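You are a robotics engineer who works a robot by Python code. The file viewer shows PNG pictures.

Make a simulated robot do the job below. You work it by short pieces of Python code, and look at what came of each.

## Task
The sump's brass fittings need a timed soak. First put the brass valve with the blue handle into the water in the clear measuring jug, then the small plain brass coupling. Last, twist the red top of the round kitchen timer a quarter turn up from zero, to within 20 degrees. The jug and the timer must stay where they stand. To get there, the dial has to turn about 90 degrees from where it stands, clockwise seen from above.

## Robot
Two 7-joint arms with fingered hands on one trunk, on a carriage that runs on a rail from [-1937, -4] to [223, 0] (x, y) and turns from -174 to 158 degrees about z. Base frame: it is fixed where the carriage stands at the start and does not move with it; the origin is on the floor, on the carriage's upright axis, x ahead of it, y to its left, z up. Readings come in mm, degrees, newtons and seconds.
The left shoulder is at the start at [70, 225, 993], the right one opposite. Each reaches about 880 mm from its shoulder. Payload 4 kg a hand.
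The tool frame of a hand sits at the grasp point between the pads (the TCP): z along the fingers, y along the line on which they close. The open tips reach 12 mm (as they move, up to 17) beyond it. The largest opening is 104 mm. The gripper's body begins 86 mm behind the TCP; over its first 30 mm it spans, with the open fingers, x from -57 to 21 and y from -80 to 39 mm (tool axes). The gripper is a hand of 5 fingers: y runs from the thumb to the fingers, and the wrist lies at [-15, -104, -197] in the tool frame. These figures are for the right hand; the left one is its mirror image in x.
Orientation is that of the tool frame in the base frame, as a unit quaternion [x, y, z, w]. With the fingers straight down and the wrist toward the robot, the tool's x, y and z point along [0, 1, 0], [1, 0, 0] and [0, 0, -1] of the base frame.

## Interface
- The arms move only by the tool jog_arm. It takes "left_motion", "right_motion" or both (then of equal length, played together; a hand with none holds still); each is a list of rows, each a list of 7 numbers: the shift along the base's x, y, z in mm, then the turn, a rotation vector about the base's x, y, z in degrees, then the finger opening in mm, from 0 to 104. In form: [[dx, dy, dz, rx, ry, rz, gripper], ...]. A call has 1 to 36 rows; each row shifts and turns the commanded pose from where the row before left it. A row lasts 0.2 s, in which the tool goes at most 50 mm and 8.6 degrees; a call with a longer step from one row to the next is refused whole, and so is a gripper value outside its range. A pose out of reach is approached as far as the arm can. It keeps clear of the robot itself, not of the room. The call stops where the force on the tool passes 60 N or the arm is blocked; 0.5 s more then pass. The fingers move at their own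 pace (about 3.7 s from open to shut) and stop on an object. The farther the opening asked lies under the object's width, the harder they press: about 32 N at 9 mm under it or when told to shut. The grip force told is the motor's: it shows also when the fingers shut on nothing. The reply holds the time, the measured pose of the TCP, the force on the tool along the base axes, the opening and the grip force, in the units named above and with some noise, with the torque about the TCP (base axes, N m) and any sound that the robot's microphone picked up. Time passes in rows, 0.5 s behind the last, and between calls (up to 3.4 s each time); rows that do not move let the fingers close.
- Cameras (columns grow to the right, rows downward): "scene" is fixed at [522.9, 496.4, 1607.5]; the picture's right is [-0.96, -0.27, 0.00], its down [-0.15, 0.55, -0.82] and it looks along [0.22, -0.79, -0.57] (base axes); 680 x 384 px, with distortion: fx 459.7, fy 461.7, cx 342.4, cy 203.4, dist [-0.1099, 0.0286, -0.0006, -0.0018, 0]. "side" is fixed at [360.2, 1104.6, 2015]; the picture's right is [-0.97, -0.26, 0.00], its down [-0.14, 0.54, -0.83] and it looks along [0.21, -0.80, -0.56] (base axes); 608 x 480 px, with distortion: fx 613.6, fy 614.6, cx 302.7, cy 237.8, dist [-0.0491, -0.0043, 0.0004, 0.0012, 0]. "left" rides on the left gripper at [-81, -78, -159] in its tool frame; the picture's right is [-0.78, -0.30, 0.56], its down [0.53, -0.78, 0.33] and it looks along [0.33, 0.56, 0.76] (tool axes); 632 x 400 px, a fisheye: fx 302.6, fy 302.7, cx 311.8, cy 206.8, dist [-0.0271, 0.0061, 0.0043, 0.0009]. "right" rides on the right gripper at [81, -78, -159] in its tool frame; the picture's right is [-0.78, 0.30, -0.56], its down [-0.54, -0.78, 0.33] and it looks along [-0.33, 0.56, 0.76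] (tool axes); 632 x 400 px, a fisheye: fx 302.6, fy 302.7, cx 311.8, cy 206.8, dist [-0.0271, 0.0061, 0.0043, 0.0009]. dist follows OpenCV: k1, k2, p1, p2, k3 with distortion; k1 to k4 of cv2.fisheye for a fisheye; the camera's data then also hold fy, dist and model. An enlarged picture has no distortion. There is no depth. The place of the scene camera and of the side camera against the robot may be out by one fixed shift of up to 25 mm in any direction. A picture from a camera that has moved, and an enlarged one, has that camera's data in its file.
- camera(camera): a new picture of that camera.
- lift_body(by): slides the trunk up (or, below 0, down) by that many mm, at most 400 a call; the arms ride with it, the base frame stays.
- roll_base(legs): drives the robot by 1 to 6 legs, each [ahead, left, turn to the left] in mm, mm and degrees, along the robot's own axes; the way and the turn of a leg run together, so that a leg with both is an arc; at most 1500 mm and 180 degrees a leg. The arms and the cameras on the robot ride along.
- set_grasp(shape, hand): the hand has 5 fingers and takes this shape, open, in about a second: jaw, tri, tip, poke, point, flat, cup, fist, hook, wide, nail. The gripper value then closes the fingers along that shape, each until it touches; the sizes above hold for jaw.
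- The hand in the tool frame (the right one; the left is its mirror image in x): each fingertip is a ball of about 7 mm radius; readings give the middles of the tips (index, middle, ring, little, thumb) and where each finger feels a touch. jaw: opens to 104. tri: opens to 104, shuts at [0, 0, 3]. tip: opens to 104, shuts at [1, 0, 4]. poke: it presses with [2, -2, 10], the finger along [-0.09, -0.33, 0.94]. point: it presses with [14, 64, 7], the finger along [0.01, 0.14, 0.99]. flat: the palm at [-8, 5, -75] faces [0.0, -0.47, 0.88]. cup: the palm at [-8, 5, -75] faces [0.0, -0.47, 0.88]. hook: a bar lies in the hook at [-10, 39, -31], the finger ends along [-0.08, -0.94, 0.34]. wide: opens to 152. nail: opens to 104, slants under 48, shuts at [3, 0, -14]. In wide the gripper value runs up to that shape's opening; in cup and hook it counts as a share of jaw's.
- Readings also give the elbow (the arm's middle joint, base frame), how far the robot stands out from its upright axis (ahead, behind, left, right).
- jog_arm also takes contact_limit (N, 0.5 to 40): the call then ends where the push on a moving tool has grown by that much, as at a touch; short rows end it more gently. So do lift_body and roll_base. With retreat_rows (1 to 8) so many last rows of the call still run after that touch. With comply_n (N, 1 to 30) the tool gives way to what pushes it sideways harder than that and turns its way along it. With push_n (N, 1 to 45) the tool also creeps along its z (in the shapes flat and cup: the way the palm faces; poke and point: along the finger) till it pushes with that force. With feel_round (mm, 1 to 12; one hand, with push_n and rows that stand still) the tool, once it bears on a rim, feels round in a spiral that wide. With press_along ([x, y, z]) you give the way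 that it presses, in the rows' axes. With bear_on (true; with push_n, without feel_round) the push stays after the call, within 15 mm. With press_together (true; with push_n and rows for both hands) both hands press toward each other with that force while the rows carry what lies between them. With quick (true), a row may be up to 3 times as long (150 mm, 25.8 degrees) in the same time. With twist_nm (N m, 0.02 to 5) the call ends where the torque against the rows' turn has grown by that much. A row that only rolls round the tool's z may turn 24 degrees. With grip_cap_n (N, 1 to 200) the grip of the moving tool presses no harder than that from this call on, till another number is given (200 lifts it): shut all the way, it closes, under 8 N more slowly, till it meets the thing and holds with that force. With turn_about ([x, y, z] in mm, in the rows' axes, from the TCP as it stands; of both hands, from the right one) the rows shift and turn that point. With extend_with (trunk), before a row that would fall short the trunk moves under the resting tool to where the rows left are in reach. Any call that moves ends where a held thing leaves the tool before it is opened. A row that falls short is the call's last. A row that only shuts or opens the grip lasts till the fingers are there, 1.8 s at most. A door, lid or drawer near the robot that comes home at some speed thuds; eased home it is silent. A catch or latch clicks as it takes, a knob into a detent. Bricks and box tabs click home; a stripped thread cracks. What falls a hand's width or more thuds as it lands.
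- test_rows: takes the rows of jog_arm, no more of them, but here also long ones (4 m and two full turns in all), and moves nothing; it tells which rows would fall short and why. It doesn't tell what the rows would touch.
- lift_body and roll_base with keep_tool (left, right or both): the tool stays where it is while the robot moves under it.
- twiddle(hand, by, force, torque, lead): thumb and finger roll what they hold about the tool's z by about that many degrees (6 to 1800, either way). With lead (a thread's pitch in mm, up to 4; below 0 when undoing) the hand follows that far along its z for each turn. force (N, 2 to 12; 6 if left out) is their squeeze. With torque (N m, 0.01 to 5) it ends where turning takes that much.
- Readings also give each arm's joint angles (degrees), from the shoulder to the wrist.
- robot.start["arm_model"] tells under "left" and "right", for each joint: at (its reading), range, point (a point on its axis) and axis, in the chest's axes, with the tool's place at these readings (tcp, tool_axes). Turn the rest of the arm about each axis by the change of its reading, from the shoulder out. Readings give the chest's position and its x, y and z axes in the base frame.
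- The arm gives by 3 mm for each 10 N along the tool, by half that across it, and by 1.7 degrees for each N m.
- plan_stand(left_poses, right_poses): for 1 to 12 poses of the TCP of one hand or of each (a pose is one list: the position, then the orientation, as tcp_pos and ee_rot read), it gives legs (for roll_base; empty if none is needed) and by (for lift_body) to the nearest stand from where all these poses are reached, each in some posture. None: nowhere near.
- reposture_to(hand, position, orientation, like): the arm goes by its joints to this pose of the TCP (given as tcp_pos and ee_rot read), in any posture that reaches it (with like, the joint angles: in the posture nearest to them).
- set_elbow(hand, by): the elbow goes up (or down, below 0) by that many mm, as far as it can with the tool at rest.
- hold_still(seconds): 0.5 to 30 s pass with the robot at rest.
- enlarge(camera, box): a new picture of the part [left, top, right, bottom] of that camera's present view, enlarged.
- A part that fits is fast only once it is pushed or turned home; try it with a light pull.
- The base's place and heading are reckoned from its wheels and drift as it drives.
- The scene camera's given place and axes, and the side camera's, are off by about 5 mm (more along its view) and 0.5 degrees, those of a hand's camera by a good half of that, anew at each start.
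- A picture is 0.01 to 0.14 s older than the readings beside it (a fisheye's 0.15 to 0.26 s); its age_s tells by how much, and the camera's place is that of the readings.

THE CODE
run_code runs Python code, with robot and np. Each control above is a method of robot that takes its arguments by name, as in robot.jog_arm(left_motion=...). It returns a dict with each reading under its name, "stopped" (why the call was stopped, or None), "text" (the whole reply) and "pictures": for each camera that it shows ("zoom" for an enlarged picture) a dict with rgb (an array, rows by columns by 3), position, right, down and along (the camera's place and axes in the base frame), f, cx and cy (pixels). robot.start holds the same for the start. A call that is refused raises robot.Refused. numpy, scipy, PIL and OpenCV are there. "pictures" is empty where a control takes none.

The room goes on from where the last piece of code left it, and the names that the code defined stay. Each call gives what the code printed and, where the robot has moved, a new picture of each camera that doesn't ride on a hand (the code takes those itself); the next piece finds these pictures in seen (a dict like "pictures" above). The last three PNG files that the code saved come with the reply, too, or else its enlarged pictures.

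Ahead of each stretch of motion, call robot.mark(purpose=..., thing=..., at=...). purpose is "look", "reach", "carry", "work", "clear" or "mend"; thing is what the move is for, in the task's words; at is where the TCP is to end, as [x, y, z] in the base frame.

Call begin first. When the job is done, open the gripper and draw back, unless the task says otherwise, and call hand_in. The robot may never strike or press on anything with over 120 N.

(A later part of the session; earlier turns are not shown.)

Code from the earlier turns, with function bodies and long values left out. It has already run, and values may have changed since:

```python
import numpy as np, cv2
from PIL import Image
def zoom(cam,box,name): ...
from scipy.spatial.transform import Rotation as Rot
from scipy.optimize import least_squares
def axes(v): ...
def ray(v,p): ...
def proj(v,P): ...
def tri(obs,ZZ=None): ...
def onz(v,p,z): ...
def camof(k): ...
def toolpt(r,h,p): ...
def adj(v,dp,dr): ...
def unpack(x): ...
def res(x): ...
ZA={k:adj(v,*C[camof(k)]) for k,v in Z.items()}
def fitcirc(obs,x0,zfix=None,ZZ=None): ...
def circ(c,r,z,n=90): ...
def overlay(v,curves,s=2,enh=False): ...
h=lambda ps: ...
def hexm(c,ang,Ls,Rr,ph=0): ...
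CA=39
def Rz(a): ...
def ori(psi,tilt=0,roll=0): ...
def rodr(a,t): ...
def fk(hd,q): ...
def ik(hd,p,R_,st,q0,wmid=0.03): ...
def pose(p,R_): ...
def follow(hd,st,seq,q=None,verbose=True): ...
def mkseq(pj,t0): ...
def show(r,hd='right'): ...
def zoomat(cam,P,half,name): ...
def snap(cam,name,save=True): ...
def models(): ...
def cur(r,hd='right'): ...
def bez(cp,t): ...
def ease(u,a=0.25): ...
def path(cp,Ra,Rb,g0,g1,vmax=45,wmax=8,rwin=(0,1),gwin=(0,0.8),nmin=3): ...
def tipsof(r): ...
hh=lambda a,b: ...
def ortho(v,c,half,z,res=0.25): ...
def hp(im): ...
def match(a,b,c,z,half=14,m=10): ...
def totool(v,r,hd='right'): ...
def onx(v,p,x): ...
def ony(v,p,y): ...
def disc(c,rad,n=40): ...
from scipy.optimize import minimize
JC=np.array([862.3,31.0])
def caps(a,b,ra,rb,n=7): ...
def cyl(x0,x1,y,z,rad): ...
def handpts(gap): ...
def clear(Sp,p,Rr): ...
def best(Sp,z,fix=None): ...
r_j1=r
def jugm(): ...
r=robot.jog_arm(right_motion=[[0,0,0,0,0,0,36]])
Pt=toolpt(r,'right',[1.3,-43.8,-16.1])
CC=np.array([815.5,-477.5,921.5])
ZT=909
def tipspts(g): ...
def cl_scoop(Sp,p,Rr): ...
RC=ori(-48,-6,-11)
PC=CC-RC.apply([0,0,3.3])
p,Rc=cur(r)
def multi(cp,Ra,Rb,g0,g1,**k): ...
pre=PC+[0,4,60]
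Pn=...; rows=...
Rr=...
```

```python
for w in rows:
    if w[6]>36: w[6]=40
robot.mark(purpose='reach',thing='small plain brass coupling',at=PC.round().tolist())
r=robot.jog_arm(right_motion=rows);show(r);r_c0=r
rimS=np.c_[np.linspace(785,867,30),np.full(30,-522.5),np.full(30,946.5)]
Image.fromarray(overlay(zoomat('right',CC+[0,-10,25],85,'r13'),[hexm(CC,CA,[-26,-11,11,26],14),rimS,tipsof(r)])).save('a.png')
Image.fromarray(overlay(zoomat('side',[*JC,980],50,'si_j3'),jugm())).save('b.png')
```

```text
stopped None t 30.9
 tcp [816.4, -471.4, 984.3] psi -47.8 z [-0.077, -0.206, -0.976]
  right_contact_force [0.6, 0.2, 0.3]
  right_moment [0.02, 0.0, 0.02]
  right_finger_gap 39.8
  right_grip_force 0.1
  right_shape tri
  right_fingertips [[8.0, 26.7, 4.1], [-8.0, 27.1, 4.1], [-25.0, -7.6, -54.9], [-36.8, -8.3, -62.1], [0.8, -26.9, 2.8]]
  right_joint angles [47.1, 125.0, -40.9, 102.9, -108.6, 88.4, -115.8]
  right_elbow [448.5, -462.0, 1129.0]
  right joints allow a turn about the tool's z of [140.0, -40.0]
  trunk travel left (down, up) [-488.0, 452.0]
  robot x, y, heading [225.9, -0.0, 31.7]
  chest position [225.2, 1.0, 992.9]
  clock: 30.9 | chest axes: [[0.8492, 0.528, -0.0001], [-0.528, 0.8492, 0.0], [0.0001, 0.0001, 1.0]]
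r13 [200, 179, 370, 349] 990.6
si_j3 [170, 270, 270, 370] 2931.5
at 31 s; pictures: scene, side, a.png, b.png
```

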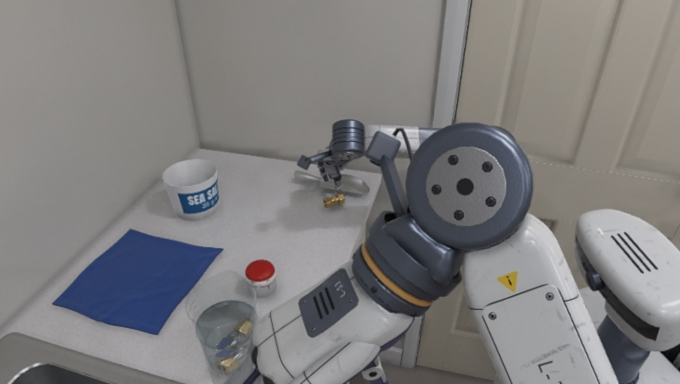

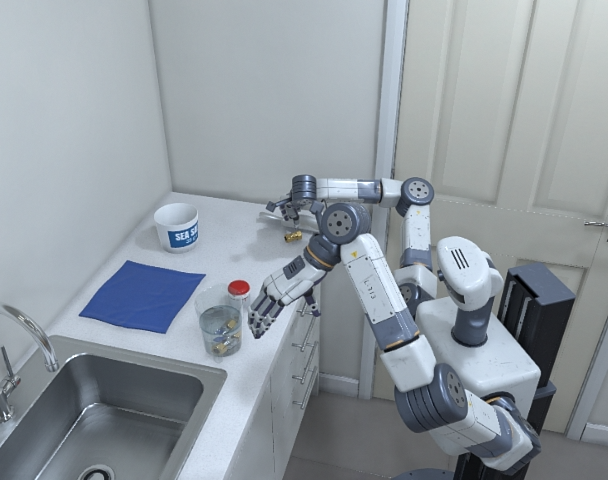

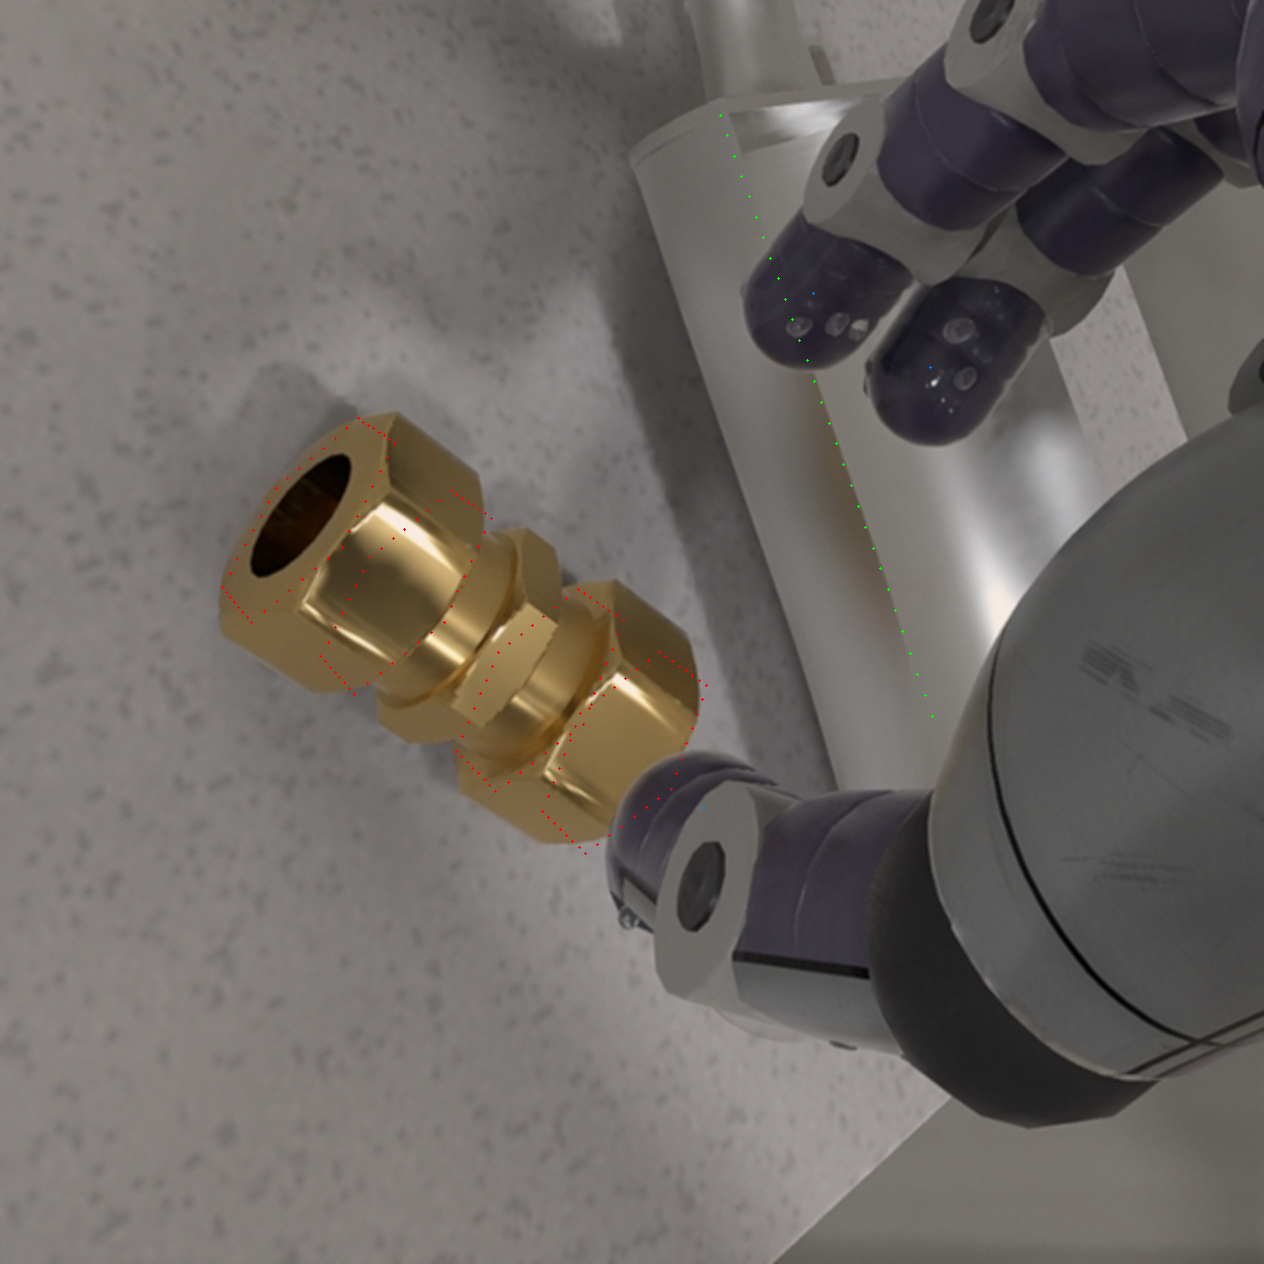

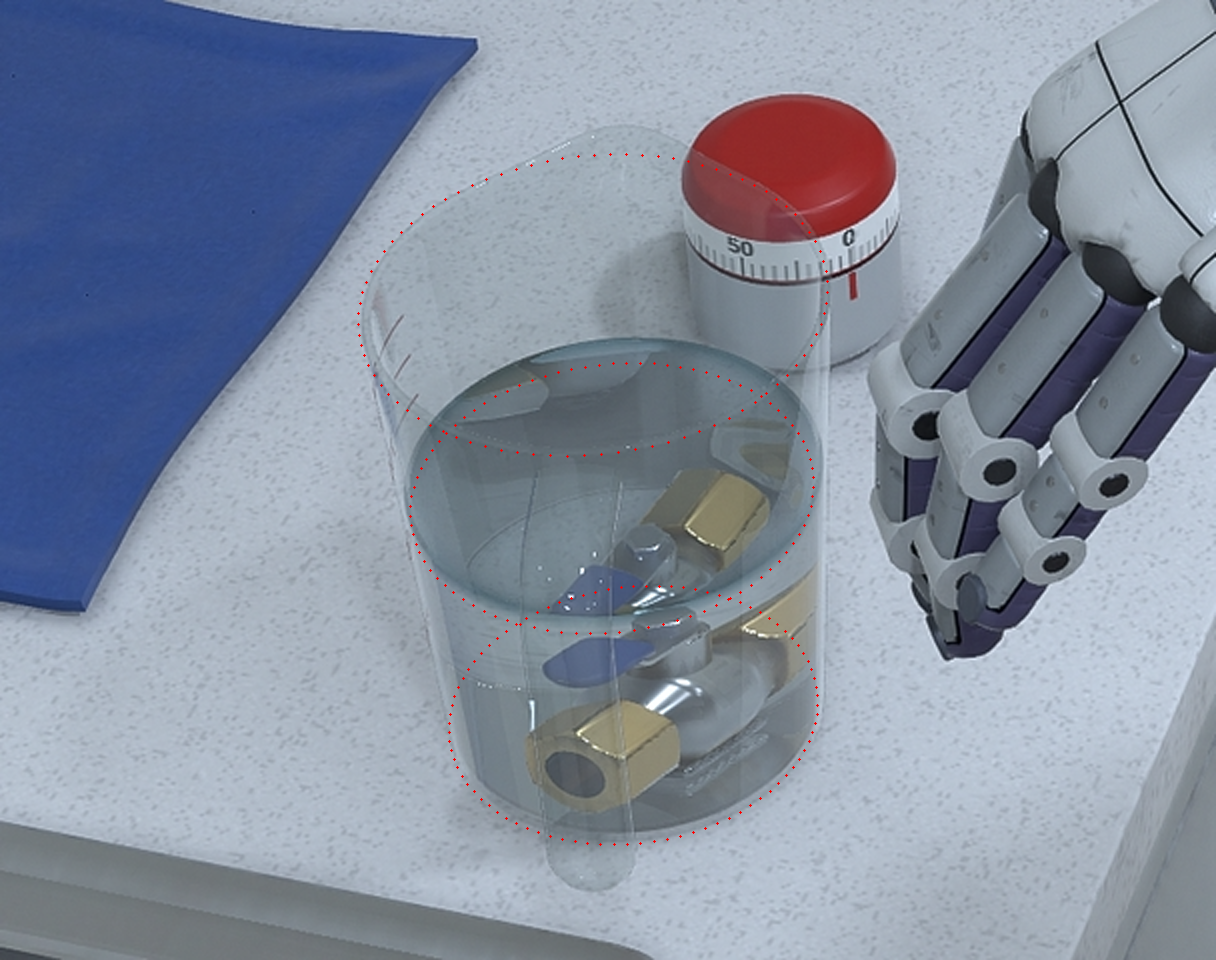

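```python
print('hole',tri({'r13':hh(302,515),'sc5':(229,254),'si1':(378,257)},ZA))
for px in[(300,850),(400,200),(150,350)]:
    c=onz(ZA['r13'],hh(*px),909)[:2];print(c)
    for b in('r1','si1','l1'): print(b,match('r13',b,c,909))
print(CC+26*np.array([np.cos(np.radians(CA)),np.sin(np.radians(CA)),0]))
```

```text
hole (array([ 835.55, -459.87,  923.08]), array([0.53, 0.41, 0.12]))
[ 800.35 -454.95]
r1 (0.89, array([-1. , -0.5]), array([ 800.17, -455.74,  907.87]), array([0.09, 0.09]))
si1 (0.88, array([ 0., -2.]), array([ 800.16, -454.61,  910.13]), array([0.45, 0.45]))
l1 (0.89, array([-0.25, -1.25]), array([ 800.16, -455.74,  908.72]), array([0.54, 0.54]))
[ 871.24 -498.74]
r1 (0.86, array([-0.5 , -0.75]), array([ 871.48, -499.75,  907.99]), array([0.15, 0.15]))
si1 (0.87, array([ 0.25, -1.75]), array([ 870.7 , -497.12,  911.08]), array([0.19, 0.19]))
l1 (0.61, array([ 0. , -1.5]), array([ 871.36, -499.89,  908.5 ]), array([0.58, 0.58]))
[ 859.95 -456.74]
r1 (0.3, array([ 7.5, -4. ]), array([ 860.16, -456.12,  914.8 ]), array([2.66, 2.66]))
si1 (0.85, array([ 0.25, -1.75]), array([ 859.58, -455.73,  910.73]), array([0.17, 0.17]))
l1 (0.81, array([ 0., -1.]), array([ 859.9 , -457.28,  908.91]), array([0.42, 0.42]))
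[ 835.71 -461.14  921.5 ]
at 31 s; pictures: none, as the robot has not moved
```

```python
CC=np.array([815.3,-476.8,921.8]);PC=CC-RC.apply([0,0.5,3.3])
p,Rc=cur(r)
rows,Pn=path([p,PC],Rc,RC,40,40,vmax=16)
rows+=[[0,0,0,0,0,0,40],[0,0,0,0,0,0,12],[0,0,0,0,0,0,12],[0,0,0,0,0,0,12]]
r=robot.jog_arm(right_motion=rows,grip_cap_n=14);show(r);r_c1=r
Image.fromarray(overlay(zoomat('right',CC+[0,-10,15],85,'r14'),[hexm(CC,CA,[-26,-11,11,26],14),rimS,tipsof(r)])).save('a.png')
Image.fromarray(overlay(zoomat('side',CC+[0,-10,15],35,'si_c1'),[hexm(CC,CA,[-26,-11,11,26],14),rimS,tipsof(r)])).save('b.png')
```

```text
stopped None t 33.6
 tcp [815.2, -476.1, 925.7] psi -47.8 z [-0.068, -0.207, -0.976]
  right_contact_force [0.7, 0.0, -0.3]
  right_mean force [0.32, 0.01, 0.2]
  right_moment [-0.05, 0.03, 0.02]
  right_finger_gap 22.6
  right_grip_force 9.5
  right_shape tri
  right_fingertips [[8.0, 15.6, 2.9], [-9.0, 19.3, 3.3], [-25.3, -7.1, -62.0], [-35.5, -6.8, -68.1], [-0.2, -16.7, 2.1]]
  right_touch [[12.0, 13.7, 2.4], [-9.5, 15.8, 4.7], None, None, [1.1, -12.0, 2.7]]
  right_joint angles [50.6, 124.8, -52.0, 107.5, -112.9, 82.2, -109.6]
  right_elbow [444.9, -468.9, 1118.1]
  right joints allow a turn about the tool's z of [290.0, -40.0]
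  trunk travel left (down, up) [-488.0, 452.0]
  robot x, y, heading [225.9, -0.0, 31.7]
  chest position [225.1, 0.9, 993.4]
  clock: 33.6 | chest axes: [[0.8492, 0.528, 0.0], [-0.528, 0.8492, 0.0001], [0.0, 0.0, 1.0]]
r14 [243, 167, 413, 337] 1012.6
si_c1 [258, 193, 328, 263] 4210.3
at 34 s; pictures: scene, side, a.png, b.png
```

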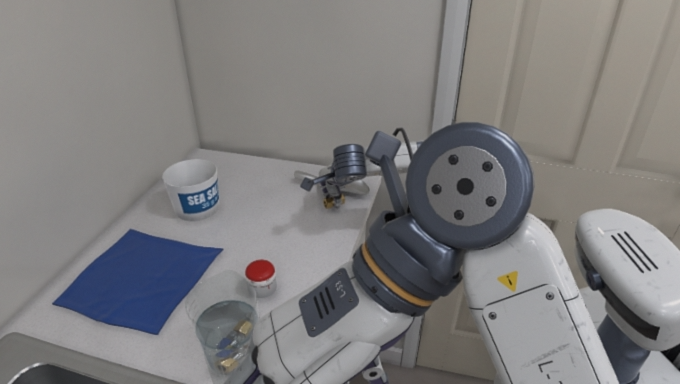

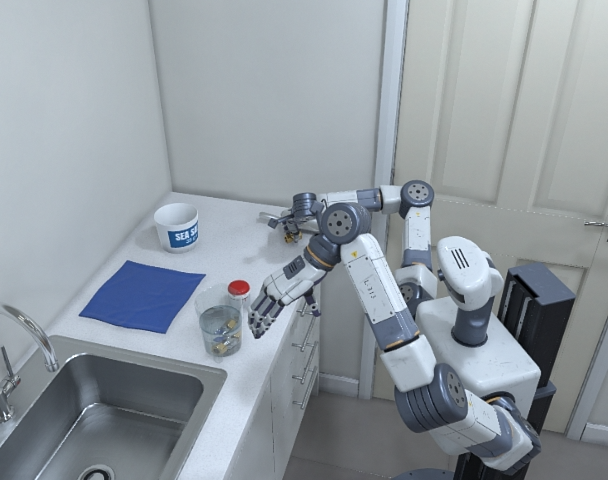

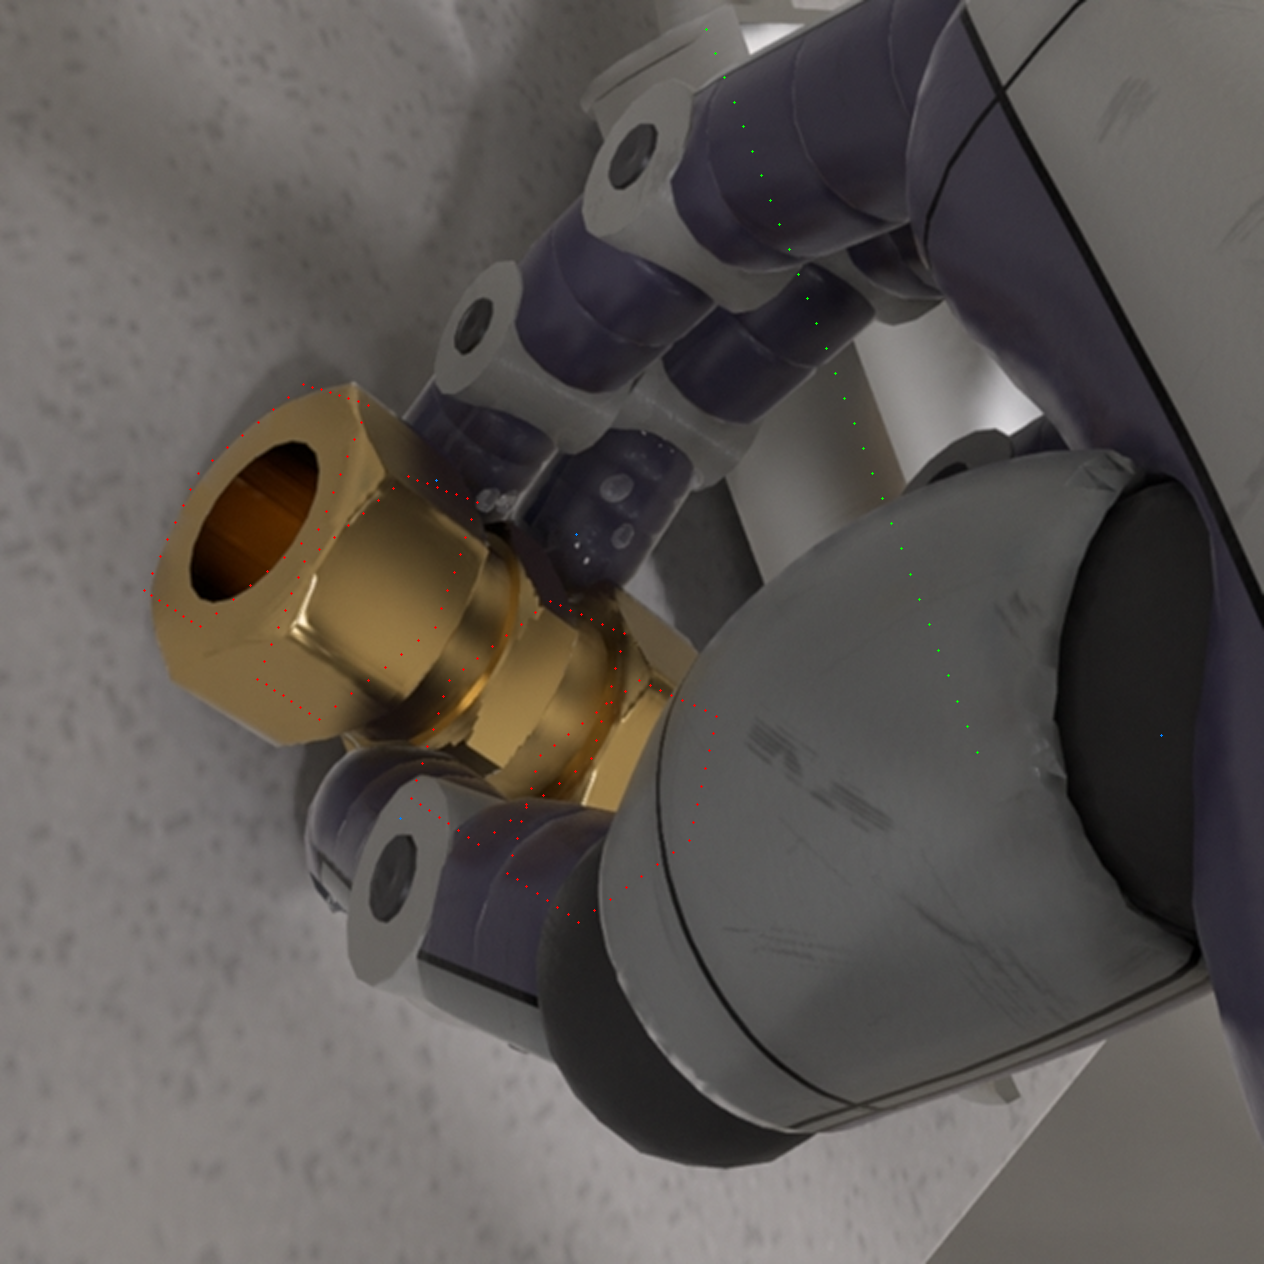

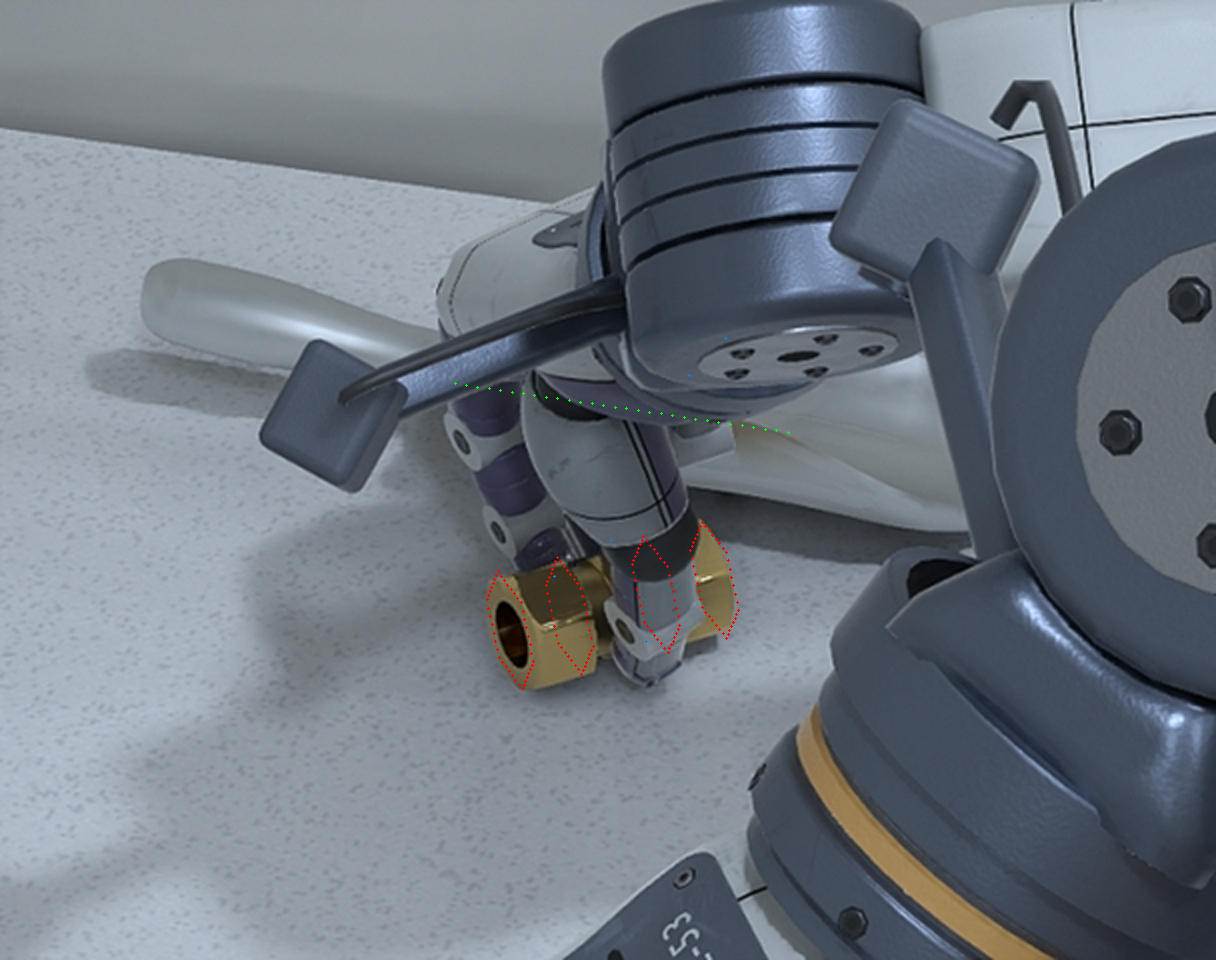

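```python
Image.fromarray(overlay(zoomat('left',[*JC,975],36,'l6'),jugm())).save('a.png')
Image.fromarray(overlay(zoomat('scene',[*JC,970],42,'sc_j3'),jugm())).save('b.png')
print(fitcirc({'si_j3':[hh(*p) for p in[(408,480),(630,337),(822,455),(600,611),(470,385),(780,385),(470,583),(760,565)]]},[862,31,995,53],zfix=995))
def refr(v,p,z,zw=995):
    o,d=ray(v,p);P=o+d*(zw-o[2])/d[2];t=d[:2]/1.333;dd=np.r_[t,-np.sqrt(1-t@t)];return P+dd*(z-zw)/dd[2]
for z in(960,970,980):print('nut',refr(ZA['si_j3'],hh(646,543),z),refr(ZA['r12'],hh(437,592),z))
```

```text
l6 [534, 103, 606, 175] 891.9
sc_j3 [186, 281, 270, 365] 2024.7
(array([862.09,  28.73, 995.  ,  53.77]), np.float64(0.5327985994883304))
nut [854.    31.22 960.  ] [860.19  30.5  960.  ]
nut [851.2   37.32 970.  ] [858.79  34.54 970.  ]
nut [848.4   43.43 980.  ] [857.38  38.58 980.  ]
at 34 s; pictures: a.png, b.png
```

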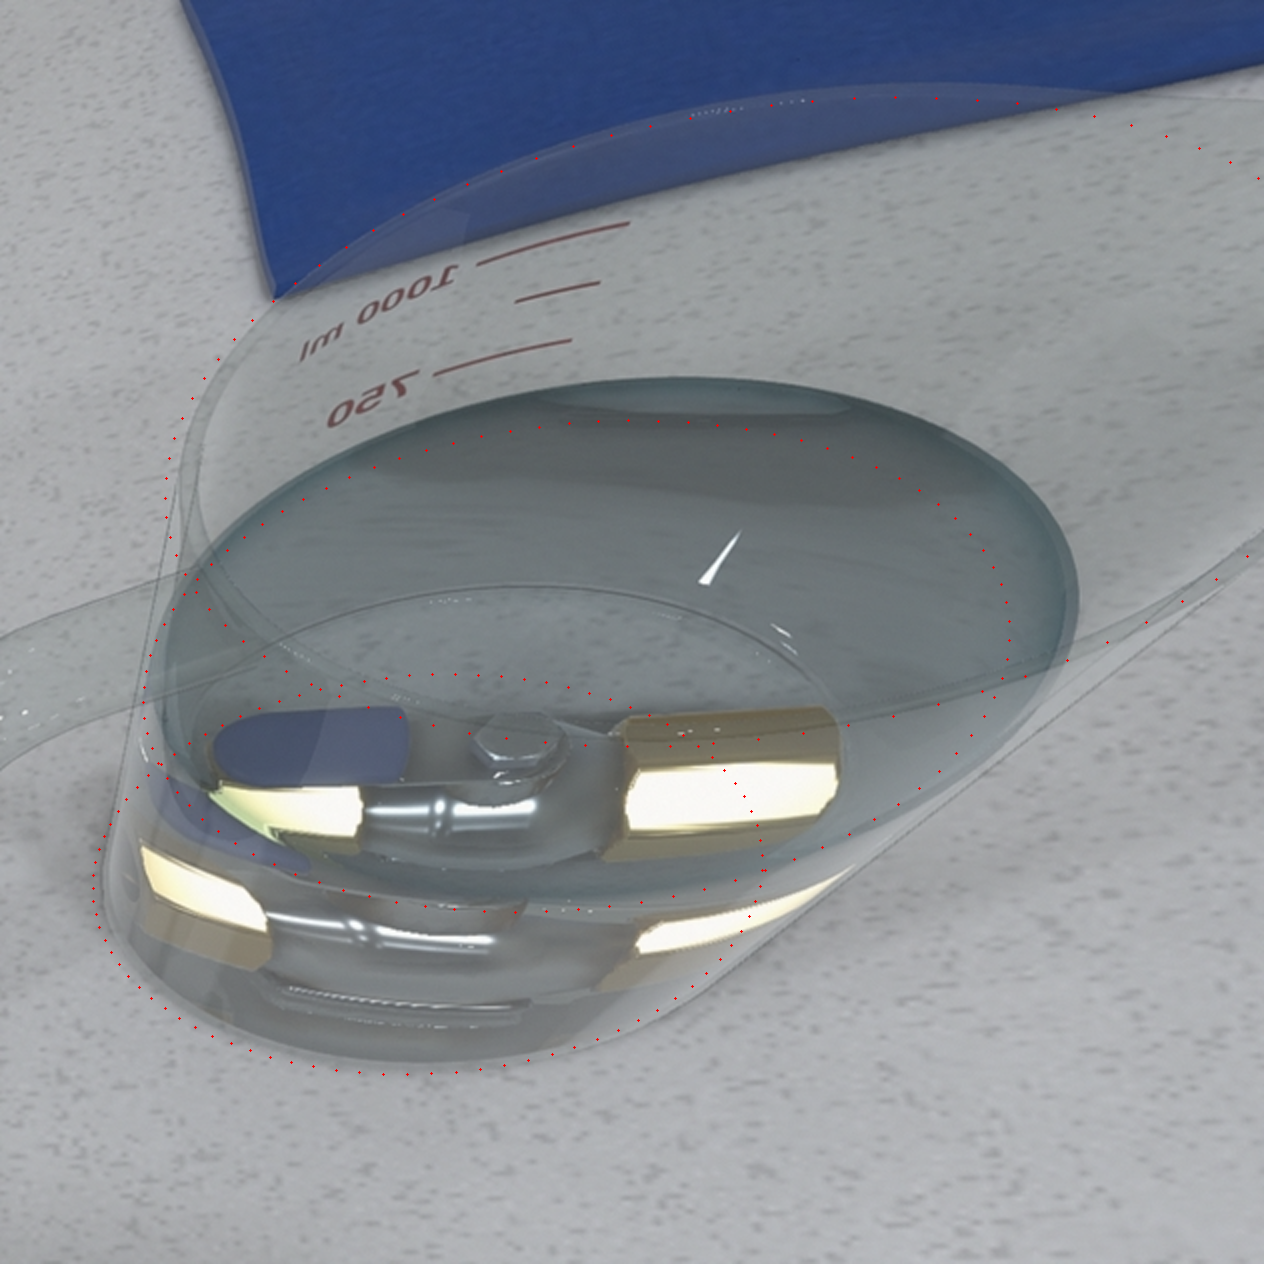

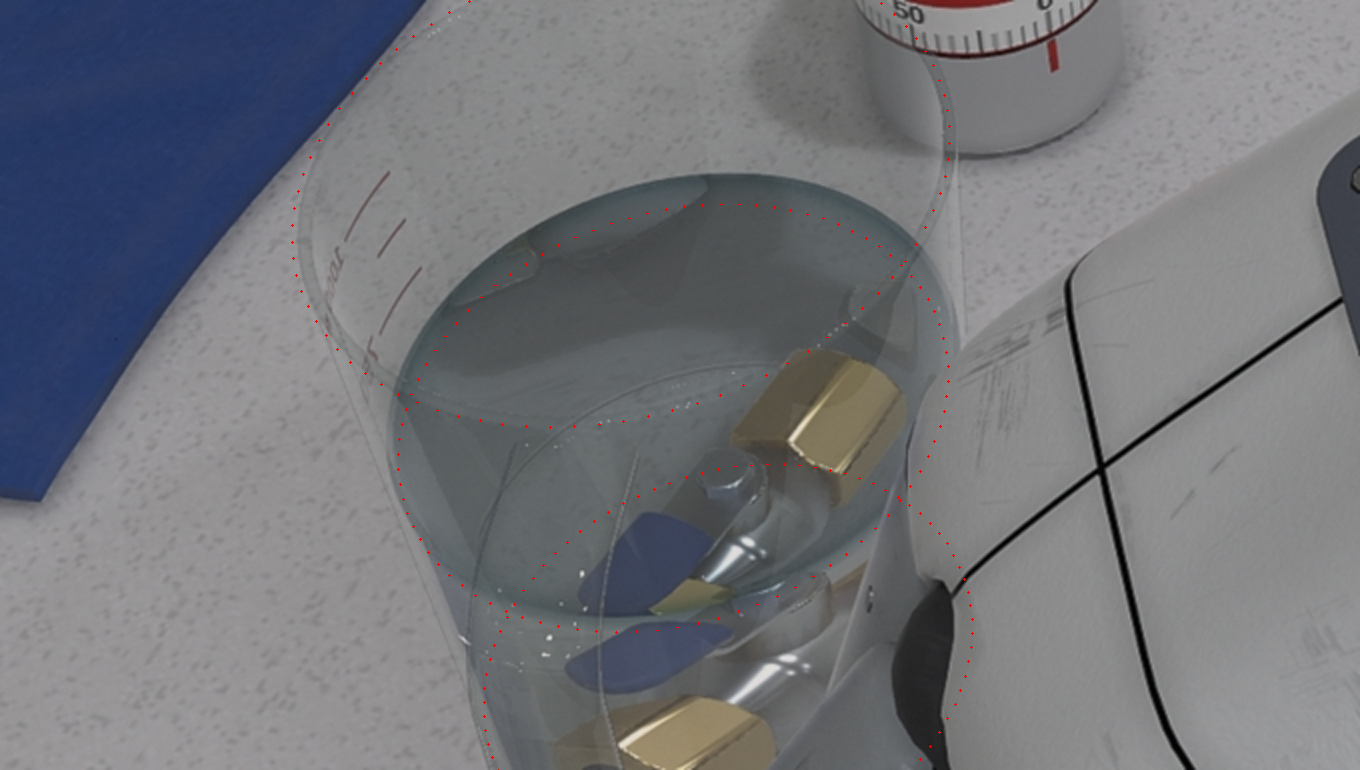

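```python
W2=fitcirc({'si_j3':[hh(*p) for p in[(408,480),(630,337),(822,455),(600,611),(470,385),(780,385),(470,583),(760,565)]],'l6':[hh(*p) for p in[(680,376),(1078,595),(330,468),(160,680),(500,900),(950,430)]],'sc_j3':[hh(*p) for p in[(388,440),(730,173),(530,232),(955,330),(590,614)]]},[862,31,995,53]);print(W2)
def trir(obs,zw=996):
    def f(z): 
        Q=np.array([refr(ZA[k],p,z[0],zw) for k,p in obs.items()]);return (Q-Q.mean(0)).ravel()
    s=least_squares(f,[960]);return np.mean([refr(ZA[k],p,s.x[0],zw) for k,p in obs.items()],0),np.abs(s.fun).max()
print('nut',trir({'l6':hh(516,738),'sc_j3':hh(724,468),'si_j3':hh(646,543)}))
print('hexin',trir({'l6':hh(640,768),'sc_j3':hh(836,470),'si_j3':hh(722,548)}))
print('hexout',trir({'l6':hh(838,762),'sc_j3':hh(906,400),'si_j3':hh(768,502)}))
print('handle',trir({'l6':hh(402,708),'sc_j3':hh(645,513),'si_j3':hh(597,566)}))
```

```text
(array([863.09,  27.65, 993.67,  54.21]), np.float64(0.9425874965490476))
nut (array([855.83,  29.67, 957.7 ]), np.float64(1.772601743732821))
hexin (array([844.56,  13.78, 939.04]), np.float64(10.032410783785394))
hexout (array([841.04,  -9.94, 933.15]), np.float64(11.536331537575165))
handle (array([863.89,  44.98, 962.94]), np.float64(1.9905693467569563))
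at 34 s; pictures: none, as the robot has not moved
```

```python
JC=np.array([862.3,30.0]);PJ=-15
couppts=np.array([[x,14*np.sin(a),3.3-0.19*x+14*np.cos(a),0] for x in(-27,27) for a in np.radians(np.arange(0,360,60))])
def hp2(g): return np.vstack([handpts(g),tipspts(g),[[1.3,-40.3-.3*(g-25),-16.1,0]]])
Sp=np.vstack([hp2(33),couppts])
for z in(1025,1018,1012):print(z,best(Sp,z),best(Sp,z,[10,-7]),best(Sp,z,[15,-7]))
pj,Rj=cur(r_j1);Pw=Rj.apply(hp2(36)[:,:3])+[850.4,33.2,1002.2];JC=np.array([862.3,31.0]);c=clear(hp2(36),np.array([850.4,33.2,1002.2]),Rj);JC=np.array([862.3,30.0])
print('last time: finger side',c[hp2(36)[:,1]>0].min(),'thumb side',c[hp2(36)[:,1]<0].min())
```

```text
1025 (array([ 1.68, -0.21, -7.53, -5.88]), np.float64(6.9)) (array([-10.23,   5.12,  10.  ,  -7.  ]), np.float64(5.1)) (array([-12.44,   5.72,  15.  ,  -7.  ]), np.float64(4.8))
1018 (array([-7.78,  4.7 ,  5.34, -7.19]), np.float64(4.8)) (array([-10.22,   5.13,  10.  ,  -7.  ]), np.float64(4.6)) (array([-12.44,   5.72,  15.  ,  -7.  ]), np.float64(4.3))
1012 (array([-8.4 ,  5.13,  6.66, -6.5 ]), np.float64(4.3)) (array([-10.22,   5.14,  10.  ,  -7.  ]), np.float64(4.1)) (array([-12.44,   5.72,  15.  ,  -7.  ]), np.float64(3.9))
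last time: finger side 2.7732794692281644 thumb side 2.3861774930202486
at 34 s; pictures: none, as the robot has not moved
```

```python
p,Rc=cur(r);Rt=ori(PJ,10,-7);tg=np.r_[JC+[-10.2,5.1],1010]
rows,Pn=path([p,p+[0,15,200],[845,-130,1170],[tg[0],tg[1],1092]],Rc,Rt,10,10,vmax=40,rwin=(0.2,0.95))
t=robot.test_rows(right_motion=rows+[[0,0,-82,0,0,0,10]]);print(Pn.round(),t['text'])
assert t['text'].startswith('every row')
robot.mark(purpose='carry',thing='small plain brass coupling',at=tg.round().tolist())
r=robot.jog_arm(right_motion=rows);show(r)
Image.fromarray(overlay(zoomat('right',[*JC,1060],125,'r15'),jugm())).save('a.png')
Image.fromarray(overlay(zoomat('side',[*JC,1040],55,'si_j4'),jugm())).save('b.png')
```

```text
[[ 815. -476.  926.]
 [ 815. -476.  929.]
 [ 815. -474.  940.]
 [ 815. -471.  959.]
 [ 816. -462.  983.]
 [ 817. -445. 1012.]
 [ 819. -420. 1041.]
 [ 822. -390. 1065.]
 [ 825. -356. 1084.]
 [ 827. -320. 1100.]
 [ 830. -283. 1111.]
 [ 833. -246. 1120.]
 [ 836. -207. 1125.]
 [ 839. -169. 1128.]
 [ 842. -130. 1128.]
 [ 845.  -91. 1125.]
 [ 847.  -53. 1120.]
 [ 849.  -20. 1112.]
 [ 851.    4. 1105.]
 [ 851.   22. 1098.]
 [ 852.   32. 1094.]
 [ 852.   35. 1092.]] every row is in reach
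right fingertips at the last pose, as now bent (base frame): [[869.0, 38.0, 1003.0], [868.0, 21.0, 1004.0], [852.0, 17.0, 1076.0], [850.0, 7.0, 1082.0], [836.0, 39.0, 1011.0]]
stopped None t 38.2
 tcp [851.4, 33.7, 1092.1] psi -15.1 z [-0.198, -0.076, -0.977]
  right_contact_force [-0.4, -0.9, -0.6]
  right_moment [-0.02, 0.02, -0.01]
  right_finger_gap 19.7
  right_grip_force 13.7
  right_shape tri
  right_fingertips [[8.0, 14.6, 4.0], [-8.2, 19.4, 4.1], [-25.0, -5.1, -65.9], [-37.0, -5.7, -70.1], [0.0, -17.0, 3.2]]
  right_touch [[11.5, 12.3, 2.6], [-7.4, 14.1, 6.1], None, None, [-0.1, -11.9, 3.8]]
  right_joint angles [-32.8, 146.7, 51.9, 77.4, -74.6, 99.9, -108.9]
  right_elbow [637.1, -211.7, 1232.2]
  right joints allow a turn about the tool's z of [10.0, -70.0]
  trunk travel left (down, up) [-488.0, 452.0]
  robot x, y, heading [225.9, -0.0, 31.7]
  chest position [225.1, 0.9, 993.0]
  clock: 38.2 | chest axes: [[0.8492, 0.528, 0.0], [-0.528, 0.8492, 0.0], [0.0, 0.0, 1.0]]
r15 [166, 124, 416, 374] 625.1
si_j4 [163, 246, 273, 356] 2668.0
at 38 s; pictures: scene, side, a.png, b.png
```

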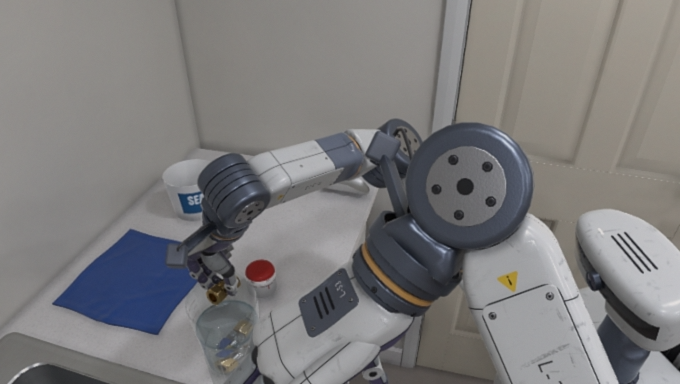

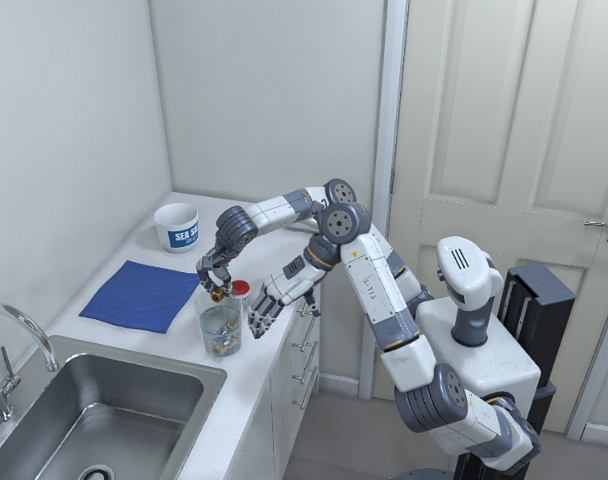

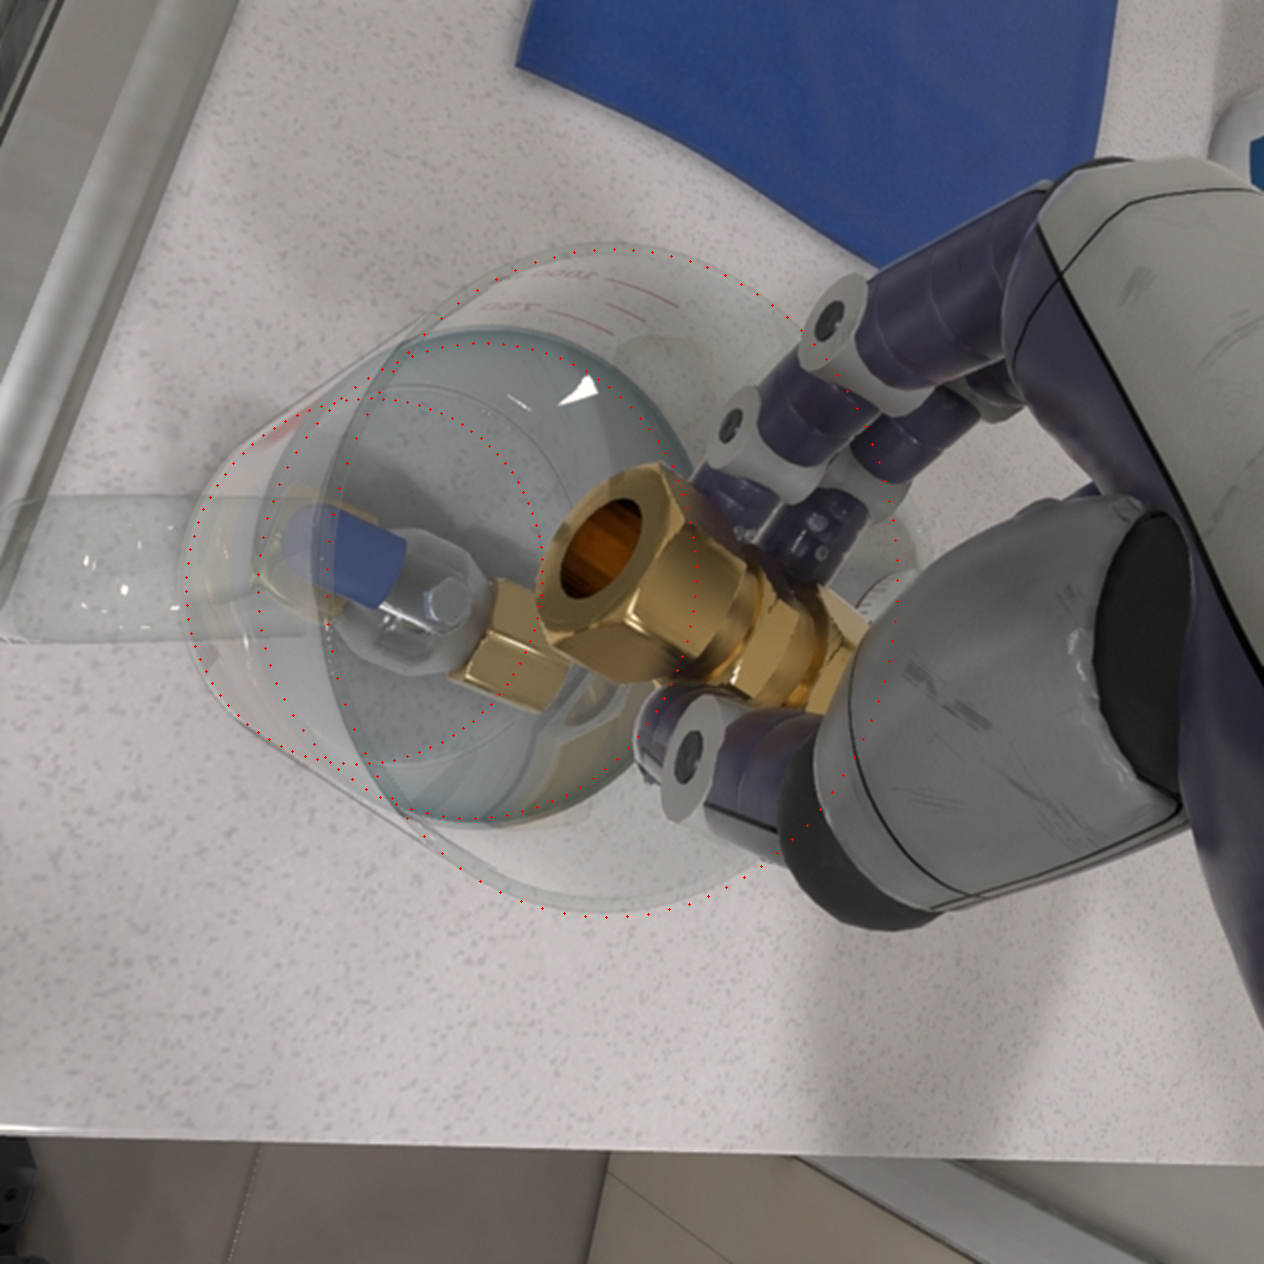

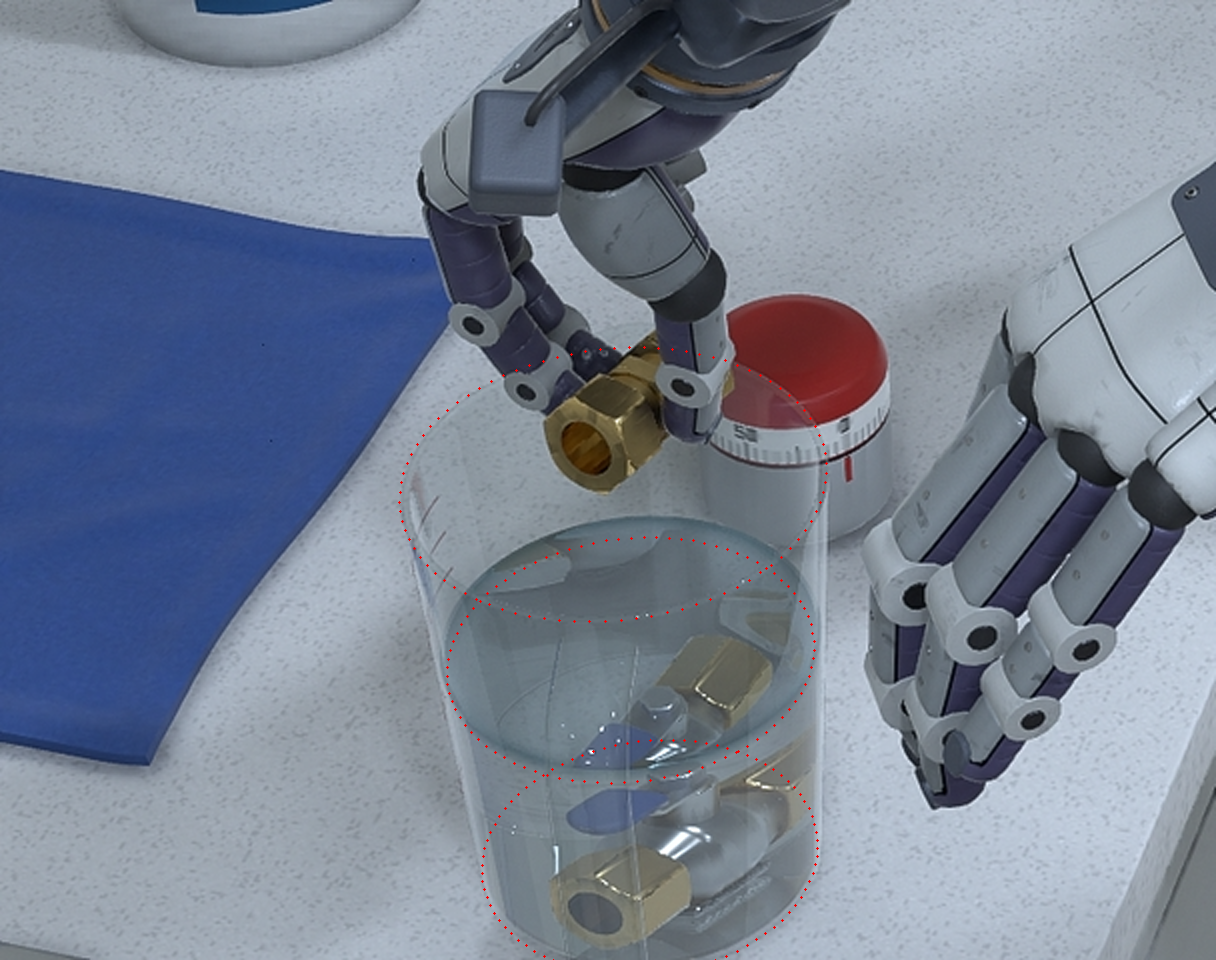

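```python
p,Rc=cur(r);tg=np.array([852.8,34.6,1010])
rows,Pn=path([p,tg],Rc,Rt,10,10,vmax=10)
r=robot.jog_arm(right_motion=rows,contact_limit=2.5);show(r)
if r['stopped'] is None and r['right_tcp_pos'][2]<1014:
    robot.mark(purpose='clear',thing='small plain brass coupling',at=tg.round().tolist())
    r=robot.jog_arm(right_motion=[[0,0,0,0,0,0,32]]);show(r)
Image.fromarray(overlay(zoomat('right',[*JC,1020],135,'r16'),jugm())).save('a.png')
Image.fromarray(overlay(zoomat('side',[*JC,1000],55,'si_j5'),jugm())).save('b.png')
```

```text
stopped None t 42.1
 tcp [854.7, 36.4, 1010.6] psi -15.1 z [-0.195, -0.076, -0.978]
  right_contact_force [0.0, 0.0, -0.8]
  right_moment [-0.01, -0.02, 0.02]
  right_finger_gap 21.4
  right_grip_force 14.0
  right_shape tri
  right_fingertips [[9.1, 14.8, 4.2], [-9.1, 18.5, 3.2], [-25.0, -5.1, -65.9], [-37.0, -5.7, -70.1], [-0.4, -16.9, 2.7]]
  right_touch [[10.6, 12.0, 1.9], [-9.2, 13.7, 5.0], None, None, [0.2, -11.5, 1.9]]
  right_joint angles [-36.3, 142.3, 49.3, 88.9, -78.2, 92.5, -100.5]
  right_elbow [654.4, -227.4, 1208.5]
  right joints allow a turn about the tool's z of [30.0, -70.0]
  trunk travel left (down, up) [-488.0, 452.0]
  robot x, y, heading [225.9, -0.0, 31.7]
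  chest position [225.1, 1.0, 992.4]
  clock: 42.1 | chest axes: [[0.8492, 0.528, 0.0], [-0.528, 0.8492, 0.0], [0.0, 0.0, 1.0]]
stopped None t 43.4
 tcp [854.8, 36.4, 1010.6] psi -15.1 z [-0.195, -0.076, -0.978]
  right_contact_force [0.4, -0.3, 0.1]
  right_mean force [-0.01, 0.07, -0.3]
  right_moment [0.01, -0.04, 0.05]
  right_finger_gap 32.4
  right_grip_force 0.0
  right_shape tri
  right_fingertips [[9.7, 23.5, 3.6], [-8.2, 22.5, 2.3], [-24.5, -6.8, -59.0], [-36.1, -8.2, -63.1], [-1.1, -22.8, 3.0]]
  right_joint angles [-36.3, 142.3, 49.3, 88.9, -78.2, 92.5, -100.5]
  right_elbow [654.4, -227.4, 1208.5]
  right joints allow a turn about the tool's z of [30.0, -70.0]
  trunk travel left (down, up) [-488.0, 452.0]
  robot x, y, heading [225.9, -0.0, 31.7]
  chest position [225.1, 0.9, 992.4]
  clock: 43.4 | chest axes: [[0.8492, 0.528, 0.0], [-0.528, 0.8492, 0.0], [0.0, 0.0, 1.0]]
r16 [194, 113, 464, 383] 563.1
si_j5 [164, 258, 274, 368] 2666.0
at 43 s; pictures: scene, side, a.png, b.png
```

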